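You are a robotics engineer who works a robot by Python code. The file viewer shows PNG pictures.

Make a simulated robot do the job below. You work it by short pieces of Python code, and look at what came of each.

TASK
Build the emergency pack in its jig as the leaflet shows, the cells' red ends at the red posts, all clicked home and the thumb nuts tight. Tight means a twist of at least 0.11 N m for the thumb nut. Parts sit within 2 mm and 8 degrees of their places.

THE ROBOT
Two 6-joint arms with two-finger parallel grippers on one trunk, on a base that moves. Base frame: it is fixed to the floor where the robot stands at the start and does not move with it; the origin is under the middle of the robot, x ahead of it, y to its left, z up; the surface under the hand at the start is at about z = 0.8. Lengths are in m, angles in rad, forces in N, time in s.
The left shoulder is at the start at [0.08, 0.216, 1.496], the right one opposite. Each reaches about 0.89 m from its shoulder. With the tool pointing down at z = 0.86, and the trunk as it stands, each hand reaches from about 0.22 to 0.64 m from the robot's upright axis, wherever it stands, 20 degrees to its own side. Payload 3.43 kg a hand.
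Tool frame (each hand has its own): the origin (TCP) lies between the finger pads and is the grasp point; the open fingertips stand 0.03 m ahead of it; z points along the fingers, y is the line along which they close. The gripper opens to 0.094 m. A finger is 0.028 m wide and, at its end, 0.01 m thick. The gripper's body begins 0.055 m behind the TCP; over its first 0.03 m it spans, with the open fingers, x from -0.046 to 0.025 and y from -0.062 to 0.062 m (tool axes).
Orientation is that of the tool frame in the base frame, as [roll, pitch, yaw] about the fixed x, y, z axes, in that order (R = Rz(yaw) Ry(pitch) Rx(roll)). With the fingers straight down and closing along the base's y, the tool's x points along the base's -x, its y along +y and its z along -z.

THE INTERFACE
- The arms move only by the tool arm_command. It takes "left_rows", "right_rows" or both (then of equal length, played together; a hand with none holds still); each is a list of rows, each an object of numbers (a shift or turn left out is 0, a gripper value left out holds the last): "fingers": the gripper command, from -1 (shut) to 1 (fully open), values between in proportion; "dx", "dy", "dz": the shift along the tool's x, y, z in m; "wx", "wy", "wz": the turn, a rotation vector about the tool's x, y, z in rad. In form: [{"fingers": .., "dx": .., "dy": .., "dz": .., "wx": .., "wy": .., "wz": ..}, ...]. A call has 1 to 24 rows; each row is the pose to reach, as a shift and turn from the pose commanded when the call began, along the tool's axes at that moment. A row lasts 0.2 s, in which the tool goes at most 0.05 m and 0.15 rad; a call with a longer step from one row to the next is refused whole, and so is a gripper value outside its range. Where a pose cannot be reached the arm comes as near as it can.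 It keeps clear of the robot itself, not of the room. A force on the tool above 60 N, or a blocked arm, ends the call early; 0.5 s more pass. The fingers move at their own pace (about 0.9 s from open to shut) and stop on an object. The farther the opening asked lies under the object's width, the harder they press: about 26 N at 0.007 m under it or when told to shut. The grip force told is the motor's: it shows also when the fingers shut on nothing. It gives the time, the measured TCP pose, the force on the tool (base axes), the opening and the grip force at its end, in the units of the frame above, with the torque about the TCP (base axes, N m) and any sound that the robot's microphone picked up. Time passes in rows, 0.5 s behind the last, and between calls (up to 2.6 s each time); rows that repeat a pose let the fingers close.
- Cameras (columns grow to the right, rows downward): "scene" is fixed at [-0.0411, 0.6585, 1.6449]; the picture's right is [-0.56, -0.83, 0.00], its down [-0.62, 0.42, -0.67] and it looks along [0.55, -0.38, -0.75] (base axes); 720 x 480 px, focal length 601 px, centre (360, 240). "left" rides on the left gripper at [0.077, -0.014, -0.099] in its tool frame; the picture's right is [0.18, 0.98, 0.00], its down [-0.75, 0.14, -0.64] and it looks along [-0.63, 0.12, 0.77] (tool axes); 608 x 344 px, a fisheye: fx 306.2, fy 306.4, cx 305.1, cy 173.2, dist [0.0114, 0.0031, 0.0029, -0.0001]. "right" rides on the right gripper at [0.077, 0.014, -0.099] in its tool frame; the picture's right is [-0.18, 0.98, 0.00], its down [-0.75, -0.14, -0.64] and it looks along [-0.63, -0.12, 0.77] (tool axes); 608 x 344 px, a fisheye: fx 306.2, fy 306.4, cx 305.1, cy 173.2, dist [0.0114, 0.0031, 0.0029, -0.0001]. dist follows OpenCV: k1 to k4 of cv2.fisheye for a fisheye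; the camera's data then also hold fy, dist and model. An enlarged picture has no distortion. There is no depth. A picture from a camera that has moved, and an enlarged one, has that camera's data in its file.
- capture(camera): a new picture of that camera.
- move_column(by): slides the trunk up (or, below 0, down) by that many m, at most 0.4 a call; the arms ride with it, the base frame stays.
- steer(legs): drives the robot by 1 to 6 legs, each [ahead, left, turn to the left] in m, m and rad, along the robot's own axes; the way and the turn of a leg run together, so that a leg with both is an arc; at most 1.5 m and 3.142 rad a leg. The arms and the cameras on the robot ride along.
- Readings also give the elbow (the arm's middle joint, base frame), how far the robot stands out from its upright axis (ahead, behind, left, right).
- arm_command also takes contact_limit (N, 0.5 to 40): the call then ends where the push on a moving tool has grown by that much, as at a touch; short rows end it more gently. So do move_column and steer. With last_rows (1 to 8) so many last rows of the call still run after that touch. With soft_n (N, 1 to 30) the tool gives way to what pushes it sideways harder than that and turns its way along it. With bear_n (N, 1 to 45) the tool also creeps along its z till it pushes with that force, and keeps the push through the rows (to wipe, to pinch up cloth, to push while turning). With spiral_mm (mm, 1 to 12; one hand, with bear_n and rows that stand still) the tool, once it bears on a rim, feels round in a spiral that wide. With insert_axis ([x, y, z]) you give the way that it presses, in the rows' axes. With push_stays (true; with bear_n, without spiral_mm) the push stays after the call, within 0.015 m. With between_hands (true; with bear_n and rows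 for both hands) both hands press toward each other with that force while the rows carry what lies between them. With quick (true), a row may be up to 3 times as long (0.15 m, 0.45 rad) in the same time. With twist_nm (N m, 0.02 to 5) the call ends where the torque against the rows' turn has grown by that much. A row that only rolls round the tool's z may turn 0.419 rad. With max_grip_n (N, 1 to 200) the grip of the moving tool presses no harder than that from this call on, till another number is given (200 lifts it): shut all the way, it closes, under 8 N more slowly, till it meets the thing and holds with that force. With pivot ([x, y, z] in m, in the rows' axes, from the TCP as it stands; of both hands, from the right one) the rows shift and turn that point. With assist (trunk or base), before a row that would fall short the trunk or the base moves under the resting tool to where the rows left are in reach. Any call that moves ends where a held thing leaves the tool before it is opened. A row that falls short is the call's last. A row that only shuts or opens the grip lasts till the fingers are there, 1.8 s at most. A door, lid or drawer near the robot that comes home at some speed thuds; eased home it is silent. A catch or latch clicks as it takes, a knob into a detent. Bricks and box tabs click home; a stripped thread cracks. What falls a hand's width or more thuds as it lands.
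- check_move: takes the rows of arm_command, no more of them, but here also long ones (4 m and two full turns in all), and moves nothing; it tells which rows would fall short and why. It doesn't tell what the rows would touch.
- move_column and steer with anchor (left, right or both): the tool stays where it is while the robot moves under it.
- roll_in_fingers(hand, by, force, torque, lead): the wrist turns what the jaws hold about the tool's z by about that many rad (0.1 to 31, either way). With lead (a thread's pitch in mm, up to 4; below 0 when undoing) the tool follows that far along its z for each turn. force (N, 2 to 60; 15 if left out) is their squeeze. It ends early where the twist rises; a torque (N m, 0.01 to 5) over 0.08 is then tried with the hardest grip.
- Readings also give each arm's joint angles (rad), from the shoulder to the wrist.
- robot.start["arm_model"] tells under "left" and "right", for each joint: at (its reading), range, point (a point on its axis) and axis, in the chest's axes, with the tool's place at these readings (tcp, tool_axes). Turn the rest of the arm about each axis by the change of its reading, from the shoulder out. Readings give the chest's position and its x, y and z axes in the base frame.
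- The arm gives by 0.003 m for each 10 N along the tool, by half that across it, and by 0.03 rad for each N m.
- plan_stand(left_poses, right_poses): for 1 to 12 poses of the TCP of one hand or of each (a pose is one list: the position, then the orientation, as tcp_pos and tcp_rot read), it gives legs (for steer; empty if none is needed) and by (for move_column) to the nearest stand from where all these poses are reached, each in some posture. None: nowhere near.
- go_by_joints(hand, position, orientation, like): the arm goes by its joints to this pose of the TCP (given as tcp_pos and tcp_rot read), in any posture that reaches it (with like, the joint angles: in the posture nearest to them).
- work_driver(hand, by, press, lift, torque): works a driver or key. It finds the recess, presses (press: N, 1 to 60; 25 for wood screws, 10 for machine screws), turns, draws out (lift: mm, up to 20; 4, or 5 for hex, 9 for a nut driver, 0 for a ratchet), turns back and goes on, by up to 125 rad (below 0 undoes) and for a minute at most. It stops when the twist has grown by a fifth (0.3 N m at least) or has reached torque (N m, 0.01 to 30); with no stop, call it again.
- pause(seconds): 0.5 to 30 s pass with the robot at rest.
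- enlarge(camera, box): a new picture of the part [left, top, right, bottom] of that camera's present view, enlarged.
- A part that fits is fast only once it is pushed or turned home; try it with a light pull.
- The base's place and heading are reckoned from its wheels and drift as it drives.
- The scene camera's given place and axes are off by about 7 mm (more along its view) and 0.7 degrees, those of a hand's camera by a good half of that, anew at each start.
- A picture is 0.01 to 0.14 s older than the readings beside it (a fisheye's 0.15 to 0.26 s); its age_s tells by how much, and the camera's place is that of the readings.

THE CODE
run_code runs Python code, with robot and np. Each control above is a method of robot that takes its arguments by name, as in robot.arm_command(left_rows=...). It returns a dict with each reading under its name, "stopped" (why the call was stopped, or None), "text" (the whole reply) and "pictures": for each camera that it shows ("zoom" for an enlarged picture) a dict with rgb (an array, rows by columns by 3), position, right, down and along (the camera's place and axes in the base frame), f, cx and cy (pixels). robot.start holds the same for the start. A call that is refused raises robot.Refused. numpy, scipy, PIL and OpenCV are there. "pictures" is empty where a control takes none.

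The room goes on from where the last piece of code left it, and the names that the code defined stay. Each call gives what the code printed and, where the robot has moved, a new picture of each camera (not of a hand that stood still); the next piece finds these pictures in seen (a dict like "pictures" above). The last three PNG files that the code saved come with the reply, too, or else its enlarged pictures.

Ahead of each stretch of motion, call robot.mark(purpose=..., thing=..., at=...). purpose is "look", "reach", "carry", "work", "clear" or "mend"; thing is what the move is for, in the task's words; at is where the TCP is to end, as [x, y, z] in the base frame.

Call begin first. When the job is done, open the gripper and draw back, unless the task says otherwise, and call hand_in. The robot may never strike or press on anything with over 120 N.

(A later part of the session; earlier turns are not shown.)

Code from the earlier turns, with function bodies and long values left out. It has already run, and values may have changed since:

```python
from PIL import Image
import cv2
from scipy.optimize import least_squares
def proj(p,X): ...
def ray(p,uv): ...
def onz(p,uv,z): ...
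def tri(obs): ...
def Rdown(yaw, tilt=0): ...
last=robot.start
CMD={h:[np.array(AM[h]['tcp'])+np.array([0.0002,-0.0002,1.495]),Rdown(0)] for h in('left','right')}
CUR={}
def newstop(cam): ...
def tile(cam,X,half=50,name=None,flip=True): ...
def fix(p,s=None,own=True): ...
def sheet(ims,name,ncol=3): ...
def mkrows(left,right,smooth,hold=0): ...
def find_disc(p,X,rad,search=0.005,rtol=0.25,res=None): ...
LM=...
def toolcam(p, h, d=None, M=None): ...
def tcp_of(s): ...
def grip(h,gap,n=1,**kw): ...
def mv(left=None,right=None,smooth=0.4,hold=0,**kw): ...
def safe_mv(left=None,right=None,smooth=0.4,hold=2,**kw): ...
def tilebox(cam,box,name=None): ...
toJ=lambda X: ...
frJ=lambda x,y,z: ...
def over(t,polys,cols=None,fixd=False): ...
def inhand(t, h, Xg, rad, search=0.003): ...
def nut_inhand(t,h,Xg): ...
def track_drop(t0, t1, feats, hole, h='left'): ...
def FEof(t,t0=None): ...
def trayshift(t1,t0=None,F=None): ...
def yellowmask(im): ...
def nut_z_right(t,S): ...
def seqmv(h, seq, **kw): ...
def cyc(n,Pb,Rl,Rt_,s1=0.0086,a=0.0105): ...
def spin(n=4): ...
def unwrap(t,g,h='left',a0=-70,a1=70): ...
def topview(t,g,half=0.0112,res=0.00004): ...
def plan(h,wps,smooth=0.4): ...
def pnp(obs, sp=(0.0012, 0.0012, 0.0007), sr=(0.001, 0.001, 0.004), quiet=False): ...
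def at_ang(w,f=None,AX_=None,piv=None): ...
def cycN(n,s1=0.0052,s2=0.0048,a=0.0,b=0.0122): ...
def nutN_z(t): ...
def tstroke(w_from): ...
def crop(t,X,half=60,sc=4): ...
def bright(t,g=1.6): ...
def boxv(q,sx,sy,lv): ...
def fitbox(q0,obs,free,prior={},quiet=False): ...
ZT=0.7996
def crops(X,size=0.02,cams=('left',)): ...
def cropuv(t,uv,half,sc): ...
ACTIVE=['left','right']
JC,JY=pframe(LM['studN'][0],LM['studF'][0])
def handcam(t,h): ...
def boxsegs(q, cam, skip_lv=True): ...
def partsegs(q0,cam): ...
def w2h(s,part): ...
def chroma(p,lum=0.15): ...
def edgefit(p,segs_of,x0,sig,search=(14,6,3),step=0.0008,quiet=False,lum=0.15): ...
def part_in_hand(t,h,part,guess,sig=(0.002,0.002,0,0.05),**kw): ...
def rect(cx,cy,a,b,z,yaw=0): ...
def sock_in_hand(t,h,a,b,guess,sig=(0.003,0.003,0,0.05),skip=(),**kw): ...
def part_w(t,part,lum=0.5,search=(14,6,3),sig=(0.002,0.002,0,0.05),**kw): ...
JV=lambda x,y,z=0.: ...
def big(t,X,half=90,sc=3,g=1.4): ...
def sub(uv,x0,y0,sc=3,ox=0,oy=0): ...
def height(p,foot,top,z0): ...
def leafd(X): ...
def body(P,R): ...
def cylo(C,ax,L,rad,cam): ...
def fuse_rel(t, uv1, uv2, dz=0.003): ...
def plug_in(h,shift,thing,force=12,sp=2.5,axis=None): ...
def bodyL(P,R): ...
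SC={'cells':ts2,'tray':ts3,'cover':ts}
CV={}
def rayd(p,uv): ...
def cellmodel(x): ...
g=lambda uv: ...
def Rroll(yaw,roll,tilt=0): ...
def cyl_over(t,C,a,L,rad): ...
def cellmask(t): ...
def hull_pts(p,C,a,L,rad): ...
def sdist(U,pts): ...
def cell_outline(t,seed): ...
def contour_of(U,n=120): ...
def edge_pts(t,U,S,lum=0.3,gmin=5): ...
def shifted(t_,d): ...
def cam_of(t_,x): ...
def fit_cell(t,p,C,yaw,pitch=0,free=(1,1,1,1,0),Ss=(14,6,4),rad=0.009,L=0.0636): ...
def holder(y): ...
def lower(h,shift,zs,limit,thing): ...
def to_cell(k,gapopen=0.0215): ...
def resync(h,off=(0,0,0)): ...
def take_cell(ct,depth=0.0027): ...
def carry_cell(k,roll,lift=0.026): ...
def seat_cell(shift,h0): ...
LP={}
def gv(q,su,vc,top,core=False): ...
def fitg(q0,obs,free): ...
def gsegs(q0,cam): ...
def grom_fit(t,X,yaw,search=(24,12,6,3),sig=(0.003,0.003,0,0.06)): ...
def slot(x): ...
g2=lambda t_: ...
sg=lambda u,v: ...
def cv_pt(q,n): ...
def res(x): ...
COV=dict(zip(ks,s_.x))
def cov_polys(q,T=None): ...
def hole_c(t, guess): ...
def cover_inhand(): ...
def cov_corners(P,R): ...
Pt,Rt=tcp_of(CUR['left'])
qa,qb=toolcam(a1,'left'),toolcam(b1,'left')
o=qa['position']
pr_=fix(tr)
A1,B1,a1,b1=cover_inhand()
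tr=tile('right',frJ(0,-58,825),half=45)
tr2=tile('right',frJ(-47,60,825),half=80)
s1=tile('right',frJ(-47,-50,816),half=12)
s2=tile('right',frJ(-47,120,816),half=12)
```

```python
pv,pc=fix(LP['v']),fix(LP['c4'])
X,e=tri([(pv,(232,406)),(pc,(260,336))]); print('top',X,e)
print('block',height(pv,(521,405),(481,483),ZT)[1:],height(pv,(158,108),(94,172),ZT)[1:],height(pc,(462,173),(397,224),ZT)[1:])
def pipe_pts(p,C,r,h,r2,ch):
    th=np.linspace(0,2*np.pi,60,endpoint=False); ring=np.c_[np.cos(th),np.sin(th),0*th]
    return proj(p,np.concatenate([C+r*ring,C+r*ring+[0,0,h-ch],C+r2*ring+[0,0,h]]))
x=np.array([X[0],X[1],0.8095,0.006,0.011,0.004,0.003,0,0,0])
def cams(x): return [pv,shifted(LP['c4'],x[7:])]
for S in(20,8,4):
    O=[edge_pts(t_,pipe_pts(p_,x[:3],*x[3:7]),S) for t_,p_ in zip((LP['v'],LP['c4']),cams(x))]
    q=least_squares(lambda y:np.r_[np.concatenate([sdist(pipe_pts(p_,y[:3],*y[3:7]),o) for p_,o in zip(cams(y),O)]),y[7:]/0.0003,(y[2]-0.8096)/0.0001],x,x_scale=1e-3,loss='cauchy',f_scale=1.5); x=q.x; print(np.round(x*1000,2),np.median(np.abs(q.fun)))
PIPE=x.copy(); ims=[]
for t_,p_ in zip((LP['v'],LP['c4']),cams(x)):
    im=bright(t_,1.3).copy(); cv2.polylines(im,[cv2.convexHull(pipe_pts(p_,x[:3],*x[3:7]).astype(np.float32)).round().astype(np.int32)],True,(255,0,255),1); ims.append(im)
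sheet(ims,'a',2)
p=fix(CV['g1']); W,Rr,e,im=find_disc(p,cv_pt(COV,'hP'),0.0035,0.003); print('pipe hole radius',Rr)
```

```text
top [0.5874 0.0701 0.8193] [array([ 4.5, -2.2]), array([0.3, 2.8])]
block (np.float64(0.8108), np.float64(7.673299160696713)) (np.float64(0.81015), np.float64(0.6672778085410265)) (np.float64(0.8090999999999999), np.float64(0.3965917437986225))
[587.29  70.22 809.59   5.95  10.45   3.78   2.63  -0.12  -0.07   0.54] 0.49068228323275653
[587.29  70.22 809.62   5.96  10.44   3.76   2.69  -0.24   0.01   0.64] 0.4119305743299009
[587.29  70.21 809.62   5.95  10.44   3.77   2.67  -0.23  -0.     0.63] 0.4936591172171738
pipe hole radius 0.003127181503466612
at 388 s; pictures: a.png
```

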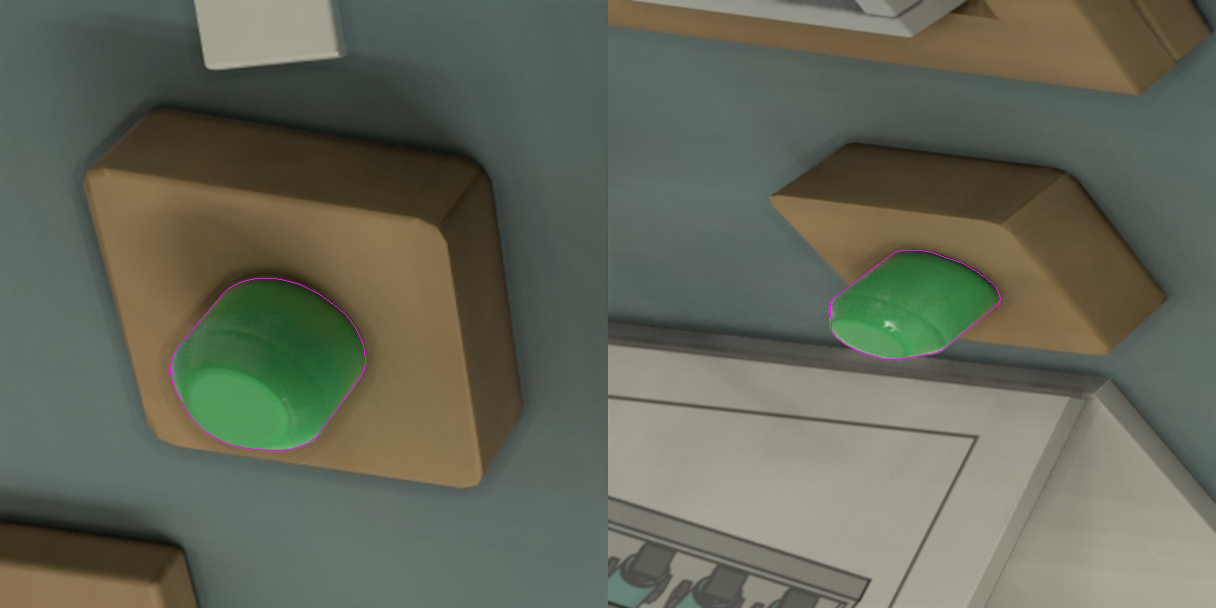

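```python
P,R=CMD['left']; Rq=Rdown(JY+np.pi/2); POFF=np.array([0.005,0,0.0318])
Pq=PIPE[:3]-Rq@POFF; Ph=Pq+[0,0,0.018]
wl=[dict(P=P+[0,0,0.018],R=R,v=0.08),dict(P=np.array([0.545,0.045,0.893]),R=Rq,v=0.14,gap=0.025),dict(P=Ph+[-0.003,-0.002,0.022],R=Rq,v=0.12),dict(P=Ph,R=Rq,v=0.08)]
seqs,a=mkrows(wl,None,0.4,0); print([(toJ(p_).round(0).tolist(),round(min(leafd(b) for b in bodyL(p_,R_)),3)) for p_,R_,f in seqs['left']])
robot.mark(purpose='clear',thing='cover',at=[float(P[0]),float(P[1]),0.893])
r=grip('left',0.047)
robot.mark(purpose='reach',thing='light pipe',at=[float(v) for v in Pq])
r=safe_mv(left=wl)
def fit_pipe(t,p,C,Ss=(24,10,4),freez=False):
    x=np.array(C,float); n=3 if freez else 2
    for S in Ss:
        o=edge_pts(t,pipe_pts(p,x,*PIPE[3:7]),S,lum=0.1)
        q=least_squares(lambda y:sdist(pipe_pts(p,np.r_[y,x[n:]],*PIPE[3:7]),o),x[:n],x_scale=1e-3,loss='cauchy',f_scale=1.5); x[:n]=q.x
    im=bright(t,1.3).copy(); cv2.polylines(im,[cv2.convexHull(pipe_pts(p,x,*PIPE[3:7]).astype(np.float32)).round().astype(np.int32)],True,(255,0,255),1); return x,im
t=tile('left',PIPE[:3]+[0,0,0.005],half=38); Pt,Rt=tcp_of(CUR['left'])
xp,im=fit_pipe(t,fix(t),PIPE[:3]); pt=Rt.T@(xp-Pt); print(Pt,xp,'in tool',pt*1000)
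xp2,_=fit_pipe(t,fix(t),xp,Ss=(4,3),freez=True); print(xp2)
sheet([im],'a',2)
```

```text
[([-0.0, 109.0, 879.0], np.float64(0.141)), ([5.0, 111.0, 888.0], np.float64(0.141)), ([22.0, 118.0, 893.0], np.float64(0.129)), ([47.0, 129.0, 893.0], np.float64(0.107)), ([70.0, 140.0, 890.0], np.float64(0.086)), ([89.0, 150.0, 884.0], np.float64(0.066)), ([101.0, 157.0, 874.0], np.float64(0.051)), ([105.0, 158.0, 863.0], np.float64(0.043)), ([105.0, 159.0, 859.0], np.float64(0.04))]
t 389.0 stopped: None
  left [0.489  0.0122 0.875 ] ypr [97.72  0.06  0.26] d_cmd mm [ 0.2  0.  -0.1] F [-0.1, -0.4, 0.7] T [0.0, 0.0, -0.03] gap 0.0475 grip 0.0
  right [ 0.4459 -0.29    0.9355] ypr [ 7.77 -5.1  -0.03] d_cmd mm [ 0.9 -3.  -1. ] F [-0.3, 0.0, 0.3] T [0.03, 0.0, 0.02] gap 0.0305 grip 0.1
t 391.3 stopped: None
  left [0.587  0.0746 0.8571] ypr [97.72  0.34  0.03] d_cmd mm [ 0.4 -0.6 -2.3] F [0.2, -0.3, -0.7] T [-0.02, 0.02, 0.02] gap 0.0251 grip 0.0
  right [ 0.446  -0.29    0.9355] ypr [ 7.77 -4.98 -0.03] d_cmd mm [ 1. -3. -1.] F [0.1, 1.2, -0.2] T [-0.03, -0.01, 0.01] gap 0.0305 grip 0.1
[0.5864 0.0749 0.8588] [0.5876 0.0701 0.8096] in tool [ 4.5956 -0.521  49.1794]
[0.5876 0.07   0.8098]
at 391 s; pictures: scene, left, a.png
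```

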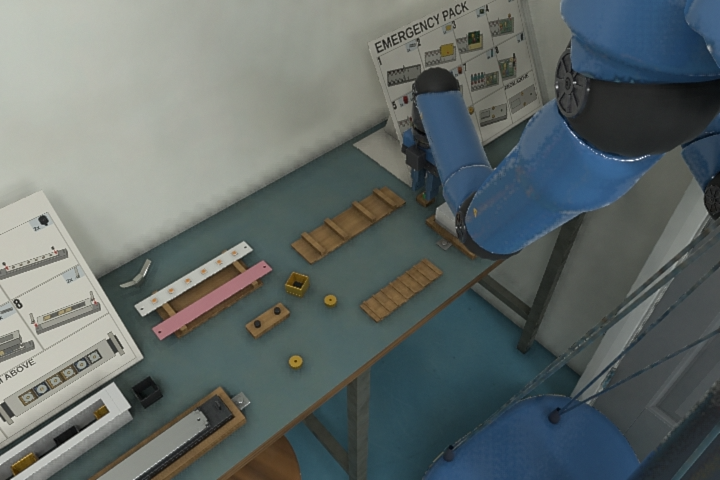

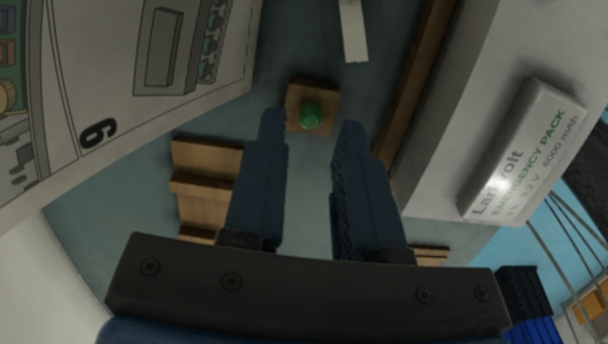

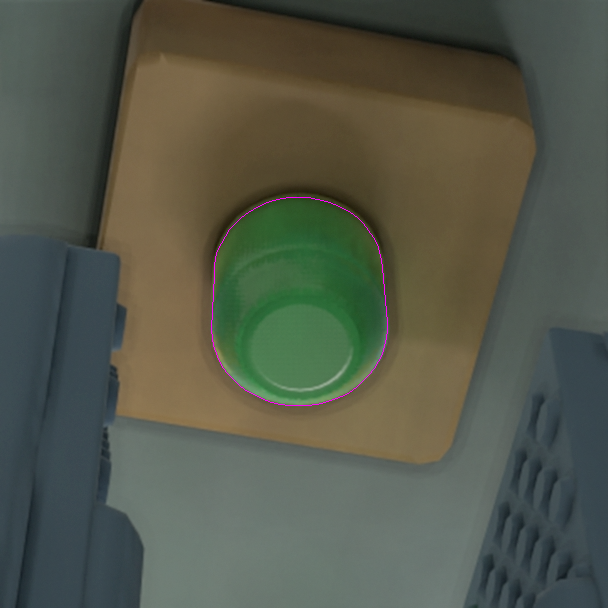

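```python
P,R=CMD['left']
r=mv(left=[dict(P=P+R@np.array([0,-0.0005,0.0163]),R=R,v=0.05)],hold=1)
r=grip('left',0,max_grip_n=22); newstop('left'); Pt,Rt=tcp_of(CUR['left'])
t=tilebox('left',[275,85,345,155]); xp,im=fit_pipe(t,fix(t),Pt+Rt@np.array([0.0046,0,0.032]),Ss=(16,8,4)); PIN=Rt.T@(xp-Pt); print(PIN*1000,Pt)
sheet([im],'a',2)
```

```text
t 392.5 stopped: None
  left [0.5854 0.0755 0.8411] ypr [97.72  0.34  0.03] d_cmd mm [-1.7  0.3 -2. ] F [0.1, -0.3, 0.4] T [0.0, -0.01, 0.02] gap 0.0251 grip 0.1
  right [ 0.4459 -0.29    0.9355] ypr [ 7.77 -5.1  -0.03] d_cmd mm [ 0.9 -3.  -1. ] F [-0.6, 0.6, 0.0] T [0.0, 0.02, -0.01] gap 0.0305 grip 0.0
t 393.9 stopped: None
  left [0.5857 0.0755 0.8412] ypr [97.84  0.34  0.03] d_cmd mm [-1.4  0.3 -1.9] F [-0.1, -0.3, -0.5] T [-0.01, 0.02, -0.02] gap 0.0105 grip 18.3
  right [ 0.446  -0.29    0.9355] ypr [ 7.77 -4.98 -0.03] d_cmd mm [ 1. -3. -1.] F [0.5, 0.4, 0.2] T [0.0, 0.02, -0.01] gap 0.0305 grip 0.1
[ 5.5867  0.0645 32.007 ] [0.5867 0.0753 0.8416]
at 394 s; pictures: scene, left, a.png
```

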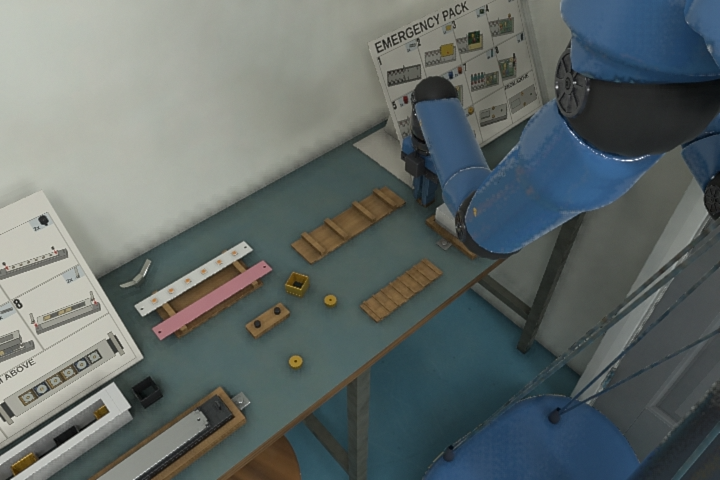

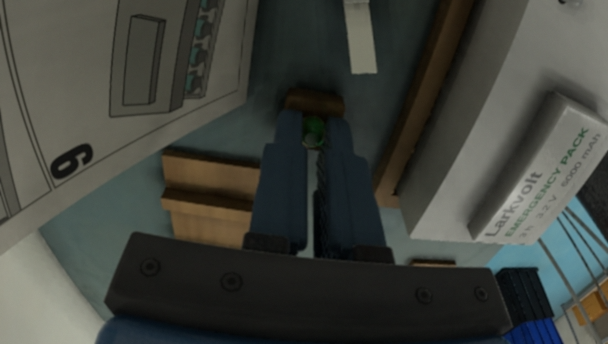

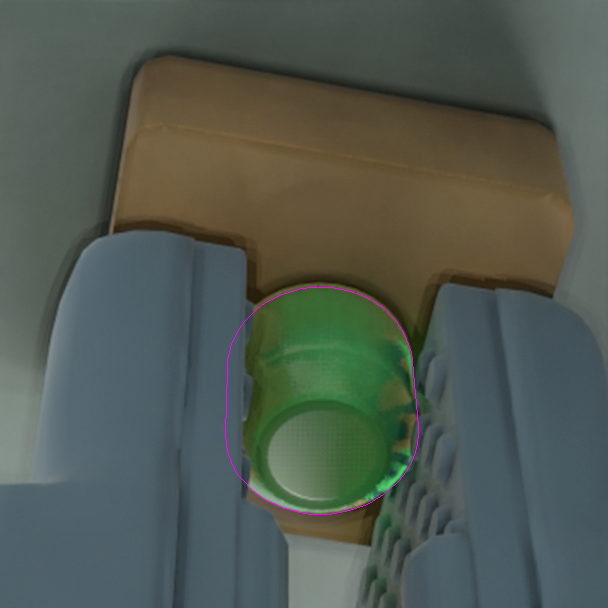

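```python
P,R=CMD['left']; Hq=frJ(0,-16.4,842.5); Ph=Hq+[0,0,0.019]-Rq@PIN+[0,0,0.001]
wl=[dict(P=P+[0,0,0.02],R=R,v=0.06),dict(P=P+[-0.004,-0.004,0.055],R=Rq,v=0.12),dict(P=np.array([0.545,-0.02,0.908]),R=Rq,v=0.16),dict(P=Ph+[0.003,0.012,0.008],R=Rq,v=0.16),dict(P=Ph,R=Rq,v=0.07)]
seqs,a=mkrows(wl,None,0.4,0); print([toJ(p_+R_@(PIN+[0,0,0.010])).round(0).tolist() for p_,R_,f in seqs['left']])
robot.mark(purpose='carry',thing='light pipe',at=[float(v) for v in Ph-[0,0,0.020]])
r=safe_mv(left=wl)
t=tilebox('left',[278,72,348,142]); newstop('right'); tr=tile('right',Hq+[0,0,0.012],half=20)
th=np.linspace(0,2*np.pi,24); ring=lambda C,r_:C+r_*np.c_[np.cos(th),np.sin(th),0*th]
sheet([bright(t,1.3),over(t,[ring(Hq,0.0032)]),bright(tr,1.2)],'a',2)
```

```text
[[106.0, 153.0, 804.0], [106.0, 153.0, 814.0], [104.0, 152.0, 830.0], [99.0, 145.0, 849.0], [88.0, 126.0, 859.0], [72.0, 99.0, 862.0], [56.0, 72.0, 864.0], [39.0, 45.0, 864.0], [21.0, 19.0, 862.0], [7.0, -2.0, 859.0], [1.0, -14.0, 854.0], [0.0, -16.0, 852.0]]
t 396.8 stopped: None
  left [ 0.5043 -0.1084  0.8954] ypr [97.72  0.46  0.03] d_cmd mm [-0.3 -1.8  0.9] F [-0.3, 0.2, -0.7] T [-0.01, 0.03, 0.03] gap 0.0105 grip 17.9
  right [ 0.4459 -0.29    0.9355] ypr [ 7.77 -4.98 -0.03] d_cmd mm [ 0.9 -3.  -1. ] F [-0.4, 0.1, -0.2] T [0.04, 0.03, -0.02] gap 0.0305 grip 0.1
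at 397 s; pictures: scene, left, a.png
```

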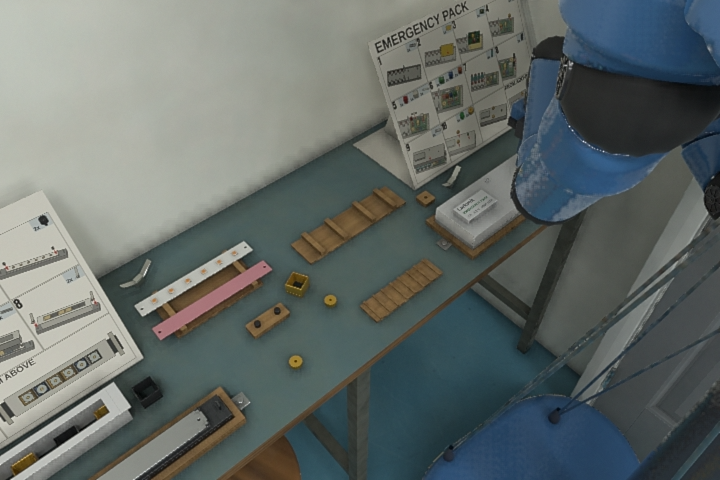

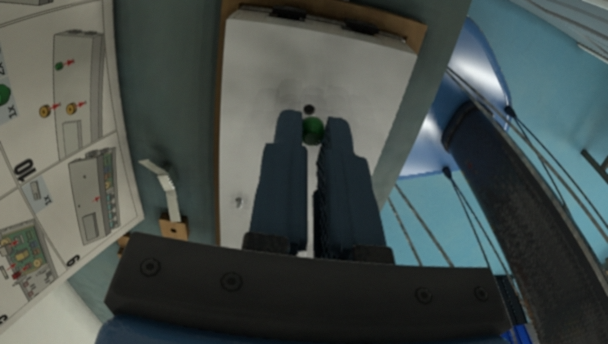

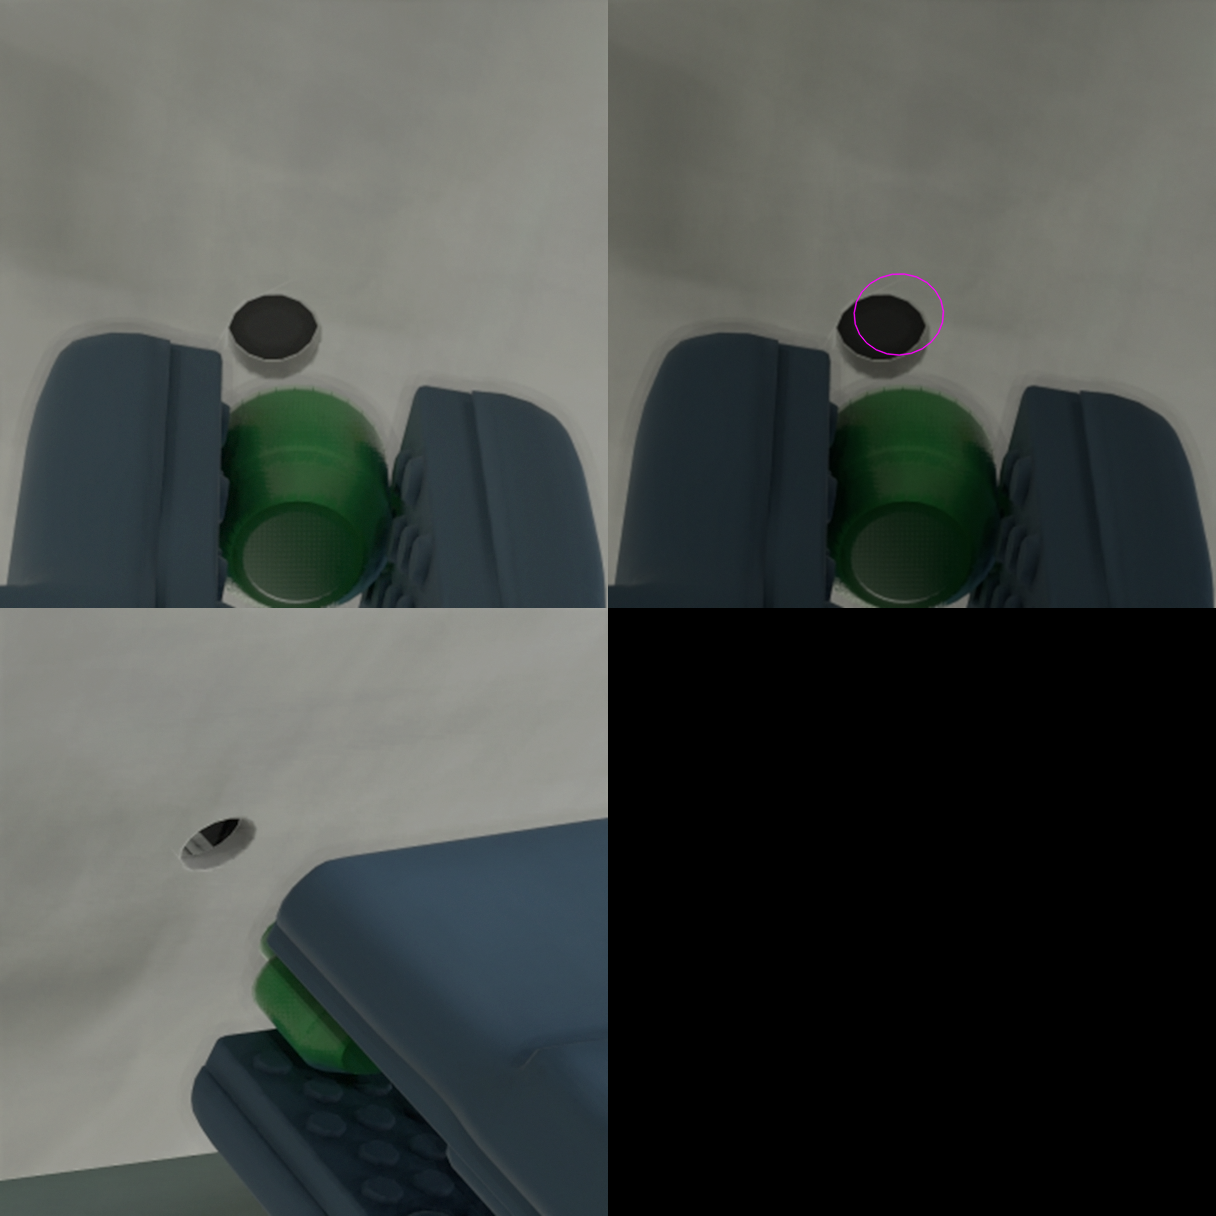

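```python
Pt,Rt=tcp_of(CUR['left']); print(Pt); q_=toolcam(t,'left'); o=q_['position']
te=tilebox('left',[200,0,440,200]); qe=toolcam(te,'left')
# cover's long edges in the wide tile
g=cv2.GaussianBlur(te['rgb'].astype(float),(0,0),1)
for z in(0.051,0.052,0.053):
    d=ray(q_,(275,335)); print(np.round((o+d*(z-o[2])/d[2])*1000,2))
X,e=tri([(fix(t),(275,335)),(fix(tr),(218,236))]); print(toJ(X),e,Rt.T@(X-Pt)*1000)
xp,im=fit_pipe(t,fix(t),Pt+Rt@PIN,Ss=(6,4)); print(Rt.T@(xp-Pt)*1000)
Hh=Rt.T@np.array([0,0,-1.]); print('down in tool',Hh)
sheet([bright(te,1.3),im],'a',2)
```

```text
[ 0.5046 -0.1063  0.8959]
[ 4.91 -1.02 51.  ]
[ 4.38 -0.92 52.  ]
[ 3.86 -0.81 53.  ]
[  0.87 -14.87 841.6 ] [array([-0.9, -9.5]), array([ 8.5, -0.3])] [ 3.8941 -0.8722 54.3392]
[ 5.5093 -0.0463 32.0061]
down in tool [-0.0089 -0.0024  1.    ]
at 397 s; pictures: a.png
```

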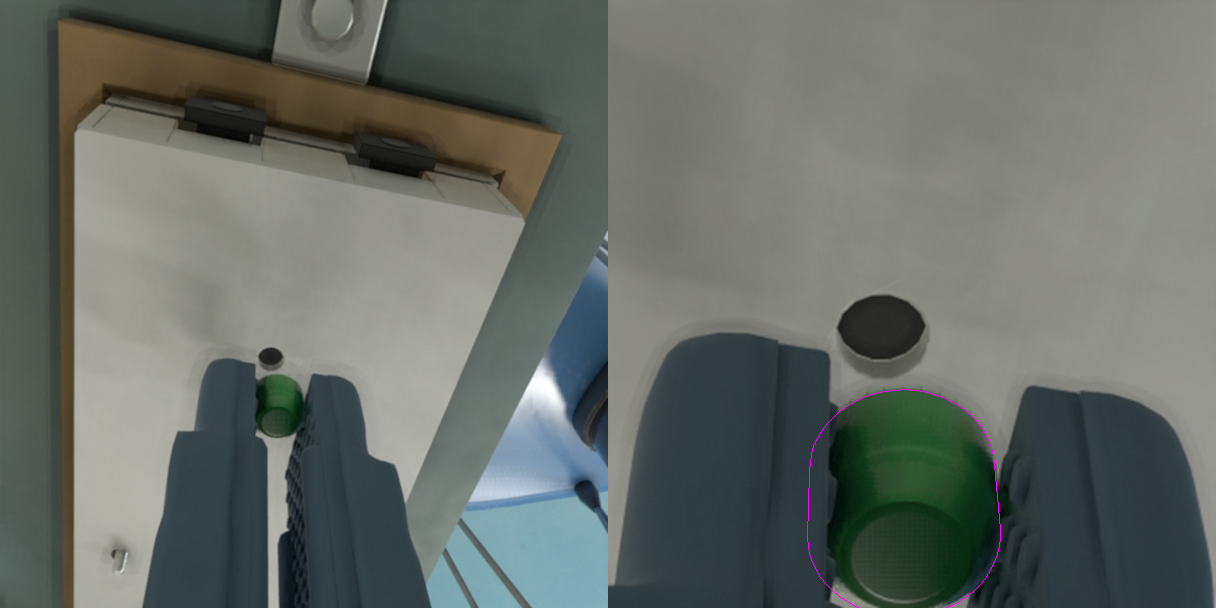

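```python
P,R=CMD['left']
r=safe_mv(left=[dict(P=P+JV(0.7,1.2,-12.5),R=R,v=0.04)])
t=tilebox('left',[278,72,348,142]); newstop('right'); tr=tile('right',Hq+[0,0,0.006],half=14)
sheet([bright(t,1.4),bright(tr,1.3)],'a',2); Pt,Rt=tcp_of(CUR['left']); print(Pt)
```

```text
t 398.1 stopped: None
  left [ 0.5048 -0.1053  0.8815] ypr [97.84  0.34  0.03] d_cmd mm [-0.4  0.  -0.5] F [0.1, 0.2, 0.1] T [0.02, -0.01, -0.02] gap 0.0105 grip 17.7
  right [ 0.4459 -0.2901  0.9354] ypr [ 7.77 -4.98 -0.03] d_cmd mm [ 0.9 -3.1 -1.1] F [0.1, 0.1, 0.4] T [0.01, 0.02, -0.05] gap 0.0305 grip 0.1
[ 0.5043 -0.1055  0.8816]
at 398 s; pictures: scene, left, a.png
```

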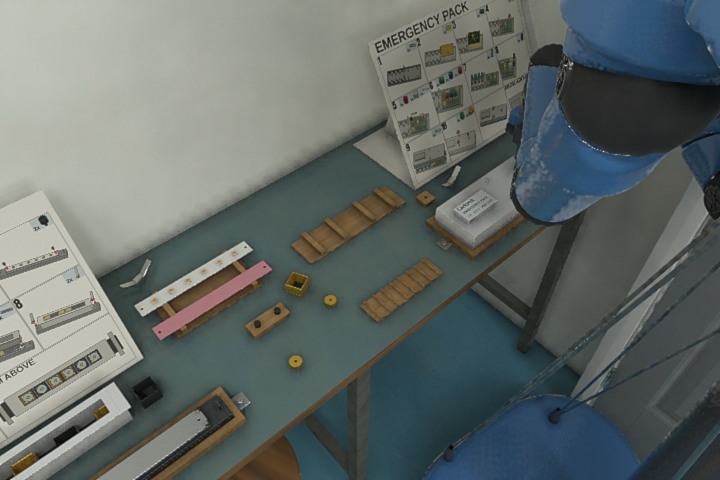

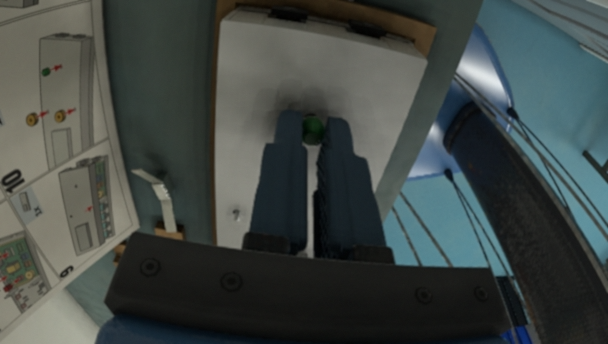

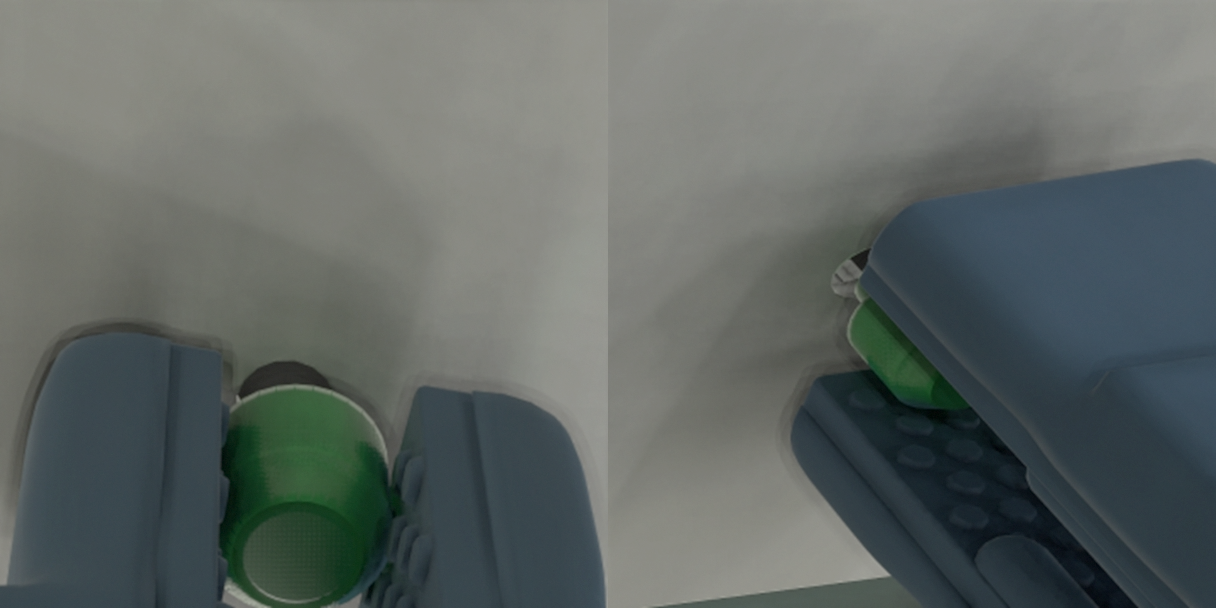

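```python
q_=toolcam(t,'left'); o=q_['position']; zt=0.0393
d=ray(q_,(286,361)); E=o+d*(zt-o[2])/d[2]; Hc=E-[0.0033,0,0]; print(E*1000,Hc*1000)
sh=(Hc-[0.0055,0,zt]); sh[2]=0; print(sh*1000); assert np.abs(sh).max()<0.002
R=CMD['left'][1]
r=lower('left',R@sh*0.8,[0.5,2,4,6,8,10,11.5,13],12,'light pipe')
t=tilebox('left',[278,72,348,142]); newstop('right'); tr=tile('right',Hq+[0,0,0.006],half=14)
sheet([bright(t,1.4),bright(tr,1.3)],'a',2)
```

```text
[ 9.3134 -1.2186 39.3   ] [ 6.0134 -1.2186 39.3   ]
[ 0.5134 -1.2186  0.    ]
t 400.4 stopped: stopped in row 8 (left hand): the force on the tool changed by as much as was asked; the commanded pose now lies on the row's line, as far along as the tool got
  left [ 0.5044 -0.1064  0.875 ] ypr [97.72  0.46  0.15] d_cmd mm [0. 0. 0.] F [-1.3, -0.5, -0.2] T [-0.06, 0.01, 0.01] gap 0.0105 grip 18.2
  right [ 0.445  -0.2892  0.9359] ypr [ 7.77 -5.1  -0.03] d_cmd mm [ 0.  -2.2 -0.6] F [-0.2, -0.2, 0.2] T [-0.01, 0.06, 0.01] gap 0.0305 grip 0.0
   | heard: snap
at 400 s; pictures: scene, left, a.png
```

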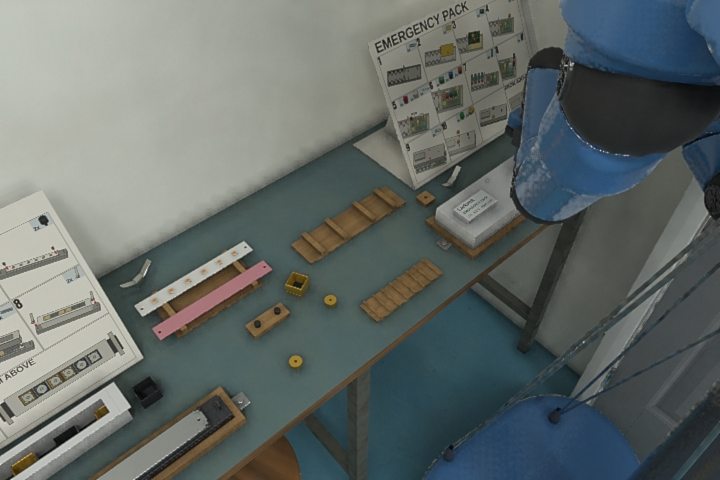

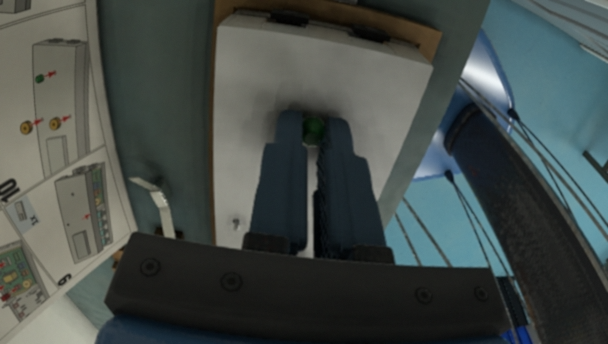

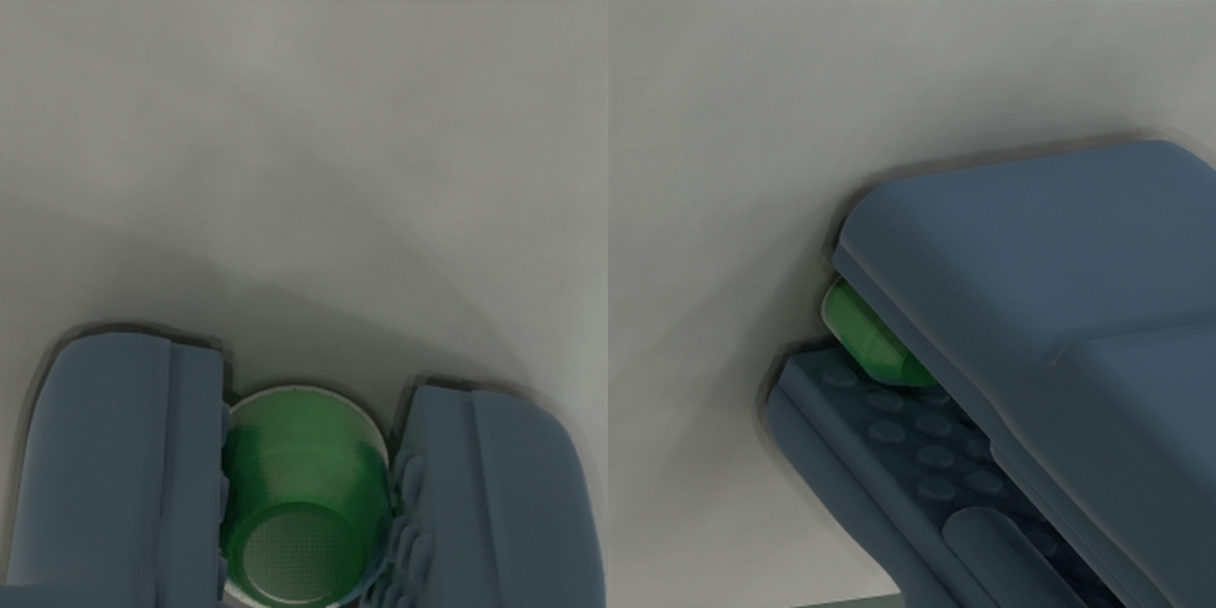

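```python
P,R=CMD['left']; Rn=Rdown(JY+np.pi/2); NC=np.array([0.478,0.361,0.8116]); NOFF=np.array([0,0,0.0225])
Pn=NC-Rn@NOFF; Ph=Pn+[0,0,0.019]
wl=[dict(P=P+[0,0,0.02],R=R,v=0.1),dict(P=np.array([0.492,0.12,0.896]),R=Rn,v=0.24,gap=0.034),dict(P=Ph+[0.002,-0.03,0.014],R=Rn,v=0.24),dict(P=Ph,R=Rn,v=0.1)]
robot.mark(purpose='clear',thing='light pipe',at=[float(P[0]),float(P[1]),0.895])
r=grip('left',0.018,max_grip_n=200)
robot.mark(purpose='reach',thing='thumb nut',at=[float(v) for v in Pn])
r=safe_mv(left=wl)
t=tile('left',NC,half=45); Pt,Rt=tcp_of(CUR['left']); W,Rr,e,im=find_disc(fix(t),NC,0.010,0.005); nt=Rt.T@(W-Pt); print(Pt,W,Rr,e,'in tool',nt*1000)
newstop('right'); tr=tile('right',frJ(0,20,845),half=55)
sheet([bright(t,1.3),over(t,[ring(W,Rr)]),bright(tr,1.2)],'a',2)
```

```text
t 401.2 stopped: None
  left [ 0.5066 -0.1049  0.875 ] ypr [97.72  0.46  0.03] d_cmd mm [2.2 1.5 0. ] F [-0.3, 0.7, 0.5] T [0.0, -0.01, 0.01] gap 0.018 grip 0.0
  right [ 0.4438 -0.2895  0.9355] ypr [ 7.77 -4.98 -0.03] d_cmd mm [-1.2 -2.5 -1. ] F [-0.3, 0.6, 0.4] T [-0.03, 0.02, 0.0] gap 0.0305 grip 0.1
t 404.5 stopped: None
  left [0.4775 0.3617 0.8498] ypr [97.72  0.46  0.15] d_cmd mm [-0.5  0.7 -3.3] F [0.2, 1.4, 0.6] T [-0.02, 0.02, 0.0] gap 0.0338 grip 0.0
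  right [ 0.4436 -0.2895  0.9355] ypr [ 7.77 -5.1  -0.03] d_cmd mm [-1.4 -2.5 -1. ] F [0.2, 0.0, -0.7] T [0.0, -0.02, 0.03] gap 0.0305 grip 0.0
[0.4761 0.3631 0.849 ] [0.4785 0.3616 0.8116] 0.00998993931116243 7.429074666511682e-05 in tool [ 1.4362 -2.2902 37.4443]
at 405 s; pictures: scene, left, a.png
```

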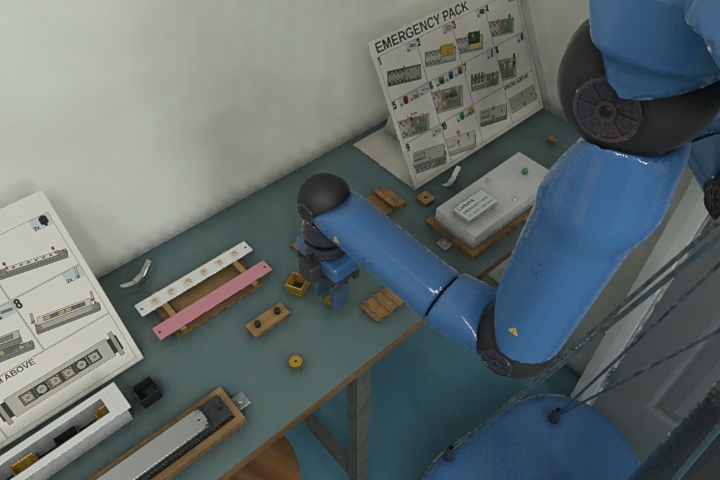

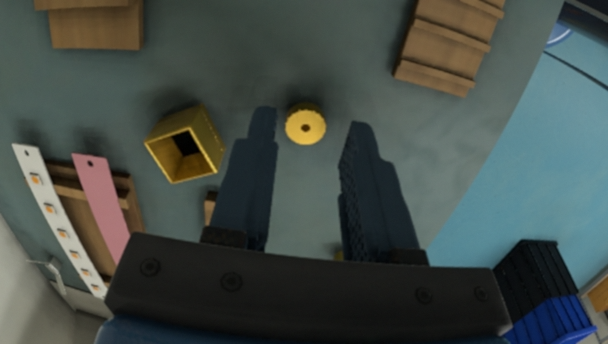

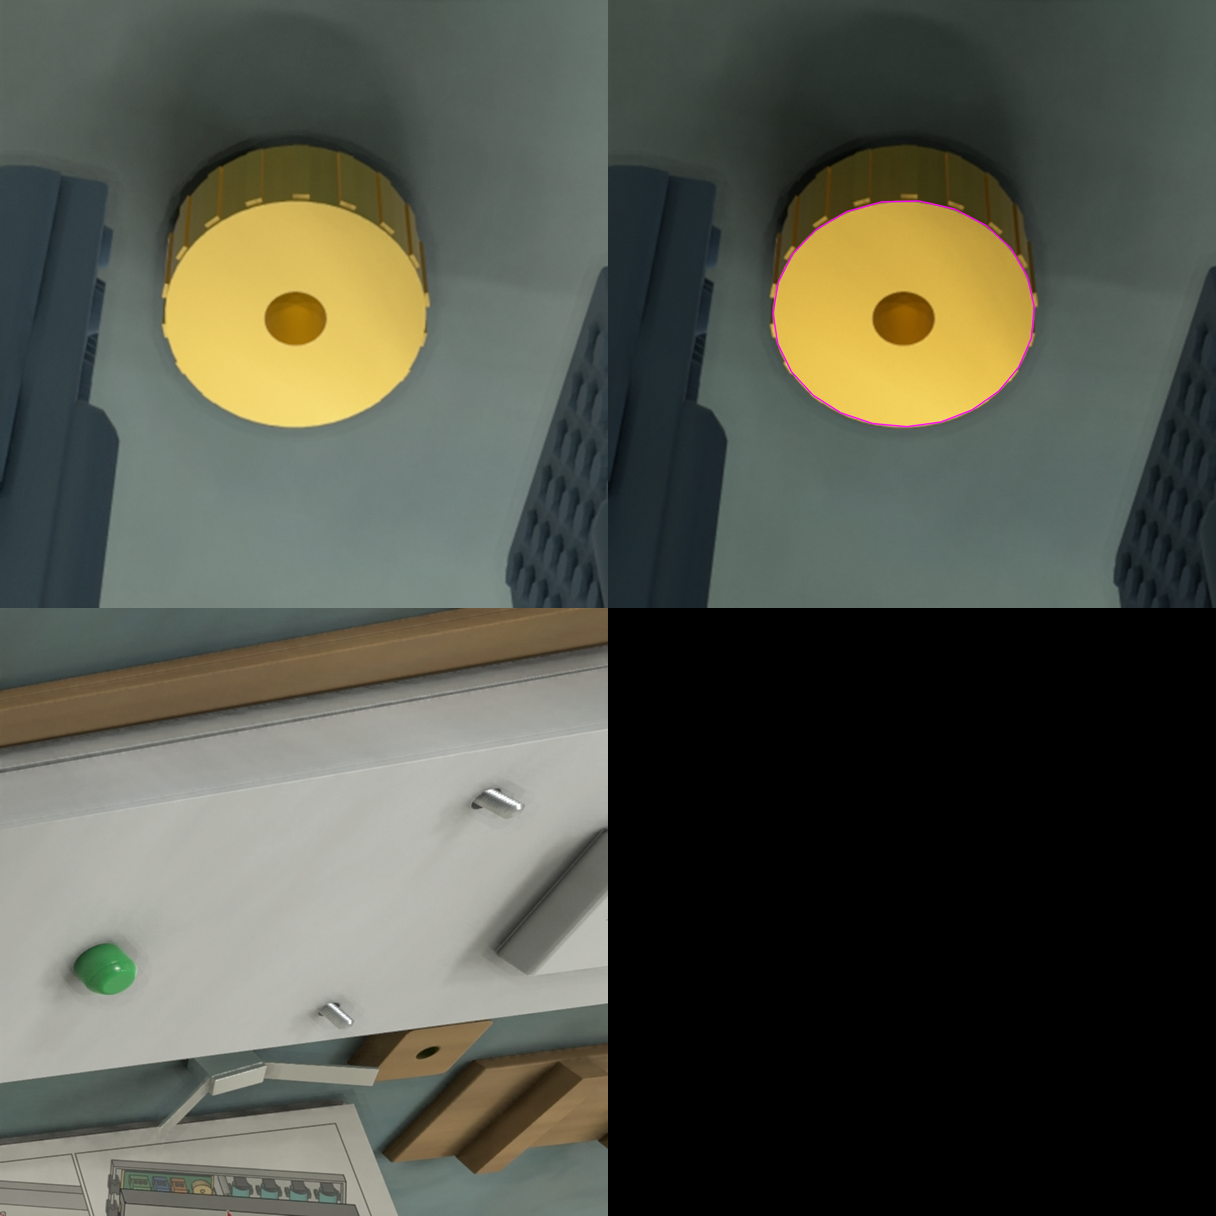

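```python
P,R=CMD['left']
r=mv(left=[dict(P=P+R@np.array([0.0011,-0.00225,0.0152]),R=R,v=0.04)],hold=1)
r=grip('left',0); newstop('left')
t=tilebox('left',[270,95,360,185]); NIN,r2,e2=nut_inhand(t,'left',[0,0,0.0225]); print(NIN*1000,r2,e2)
W,r1,e1=inhand(t,'left',np.array([0,0,0.0225]),0.0024); print(W*1000,r1); sheet([bright(t,1.2)],'a',2)
```

```text
t 405.6 stopped: None
  left [0.4792 0.3611 0.8349] ypr [97.72  0.46  0.15] d_cmd mm [-1.2  0.9 -3. ] F [0.0, -0.1, -0.2] T [-0.01, -0.01, -0.01] gap 0.0338 grip 0.1
  right [ 0.4436 -0.2895  0.9355] ypr [ 7.77 -4.98 -0.03] d_cmd mm [-1.4 -2.5 -1. ] F [-0.2, 0.5, 0.0] T [0.0, 0.02, -0.02] gap 0.0305 grip 0.1
t 406.4 stopped: None
  left [0.4793 0.361  0.8346] ypr [97.72  0.46  0.15] d_cmd mm [-1.1  0.8 -3.3] F [-0.4, 0.0, -0.2] T [-0.01, 0.01, 0.0] gap 0.0189 grip 25.6
  right [ 0.4436 -0.2896  0.9355] ypr [ 7.77 -5.1  -0.03] d_cmd mm [-1.4 -2.6 -1. ] F [0.0, 0.4, 0.8] T [-0.02, -0.01, 0.01] gap 0.0305 grip 0.0
[-0.6181  0.0728 23.1582] 0.010013403989197074 0.000138194851456572
[-0.1597 -0.0216 22.5   ] 0.002380840809327275
at 406 s; pictures: scene, left, a.png
```

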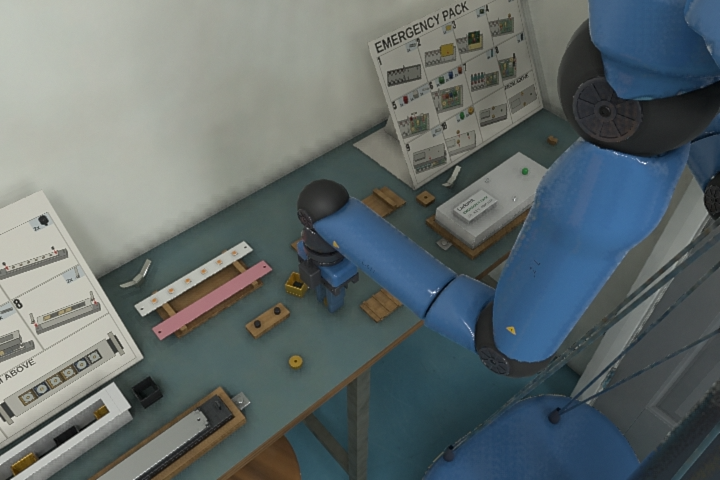

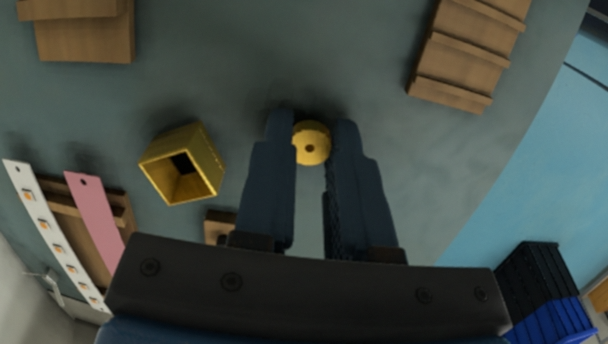

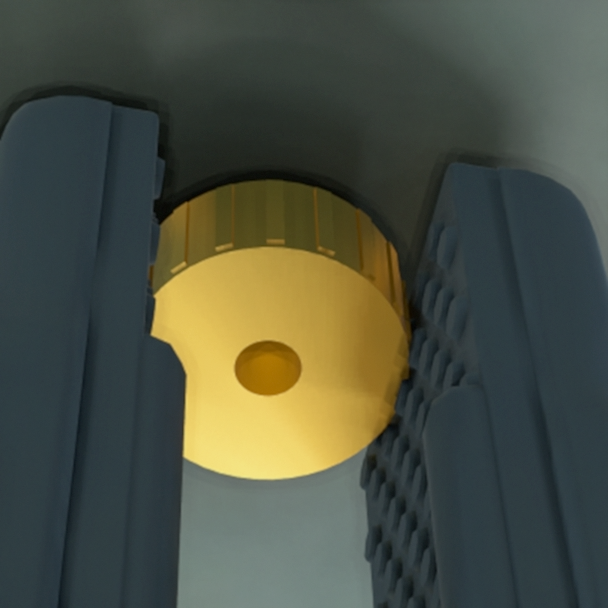

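```python
import inspect
ps=robot.capture(camera='scene')['pictures']['scene']; Image.fromarray(ps['rgb']).save('a.png')
pl=robot.capture(camera='left')['pictures']['left']; Image.fromarray(pl['rgb']).save('b.png')
pr=robot.capture(camera='right')['pictures']['right']; Image.fromarray(pr['rgb']).save('c.png')
print(last['left_joint angles'])
am=robot.start['arm_model']['left']; print(am)
```

```text
[0.239, -0.044, 0.0, 1.738, 0.009, -1.698, 1.466]
{'at': [0.59568, 0.08796, 0.0, 1.87431, -0.00017, -1.9621, -0.59603], 'range': [[-1.8675, 1.8675], [-1.15192, 2.16421], [0.0, 0.0], [0.03491, 2.56563], [-2.86234, 2.86234], [-2.00713, 2.00713], [-3.00197, 3.00197]], 'point': [[0.0796, 0.2155, 0.1021], [0.0797, 0.2155, 0.0002], [0.0876, 0.2209, -0.1081], [0.1366, 0.2541, -0.3575], [0.2261, 0.3147, -0.3529], [0.3913, 0.4267, -0.2705], [0.3913, 0.4267, -0.3405]], 'axis': [[-0.0002, -0.0001, 1.0], [0.561, -0.8278, 0.0001], [0.0, 0.0, 0.0], [0.561, -0.8278, 0.0001], [-0.7651, -0.5186, -0.3818], [0.5611, -0.8278, -0.0001], [-0.0003, -0.0003, 1.0]], 'slides': [False, False, False, False, False, False, False], 'tcp': [0.3913, 0.4267, -0.4755], 'tool_axes': [[-1.0, 0.0003, -0.0003], [0.0003, 1.0, 0.0003], [0.0003, 0.0003, -1.0]]}
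at 406 s; pictures: a.png, b.png, c.png
```

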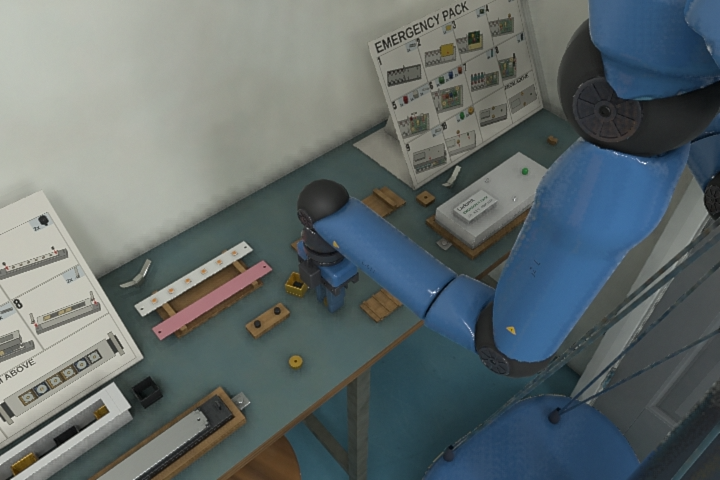

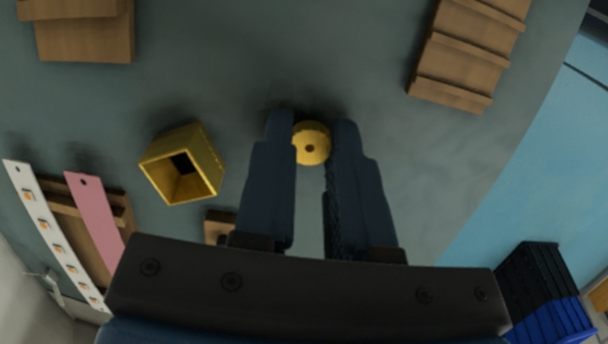

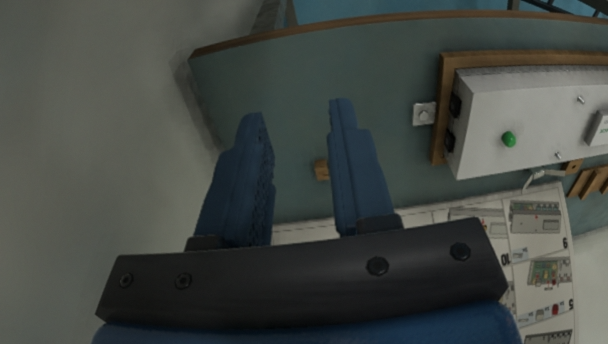

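```python
ACTIVE={'left'} if isinstance(ACTIVE,set) else ['left']
SF=frJ(34,59.5,0); SF[2]=0.851
SNr=frJ(-34,59.5,0); SNr[2]=0.851
P0=CMD['left'][0].copy()
Pt=SF-Rn@np.array([NIN[0],NIN[1],0]); Pt[2]=0.907
print(SF,SNr,Pt)
robot.mark(purpose='carry',thing='thumb nut',at=[float(v) for v in Pt-[0,0,0.025]])
r=safe_mv(left=[dict(P=P0+[0,-0.003,0.03],R=Rn,v=0.12),dict(P=np.array([0.50,0.22,0.912]),R=Rn,v=0.22),dict(P=Pt,R=Rn,v=0.22)],hold=2)
if r:
    print(last['left_joint angles'])
    tl=tile('left',SF+[0,0,0.008],36,'a')
    newstop('right'); tr=tile('right',SF+[0,0,0.012],30,'b')
```

```text
[ 0.529  -0.0325  0.851 ] [ 0.4616 -0.0414  0.851 ] [ 0.5292 -0.0331  0.907 ]
t 409.5 stopped: None
  left [ 0.5294 -0.0306  0.9061] ypr [97.72  0.46  0.15] d_cmd mm [ 0.2  2.5 -0.9] F [0.4, 0.3, -0.5] T [0.02, -0.01, 0.0] gap 0.0189 grip 26.2
[-0.686, 0.394, 0.0, 1.393, 0.009, -1.784, 2.393]
at 410 s; pictures: scene, left, a.png, b.png
```

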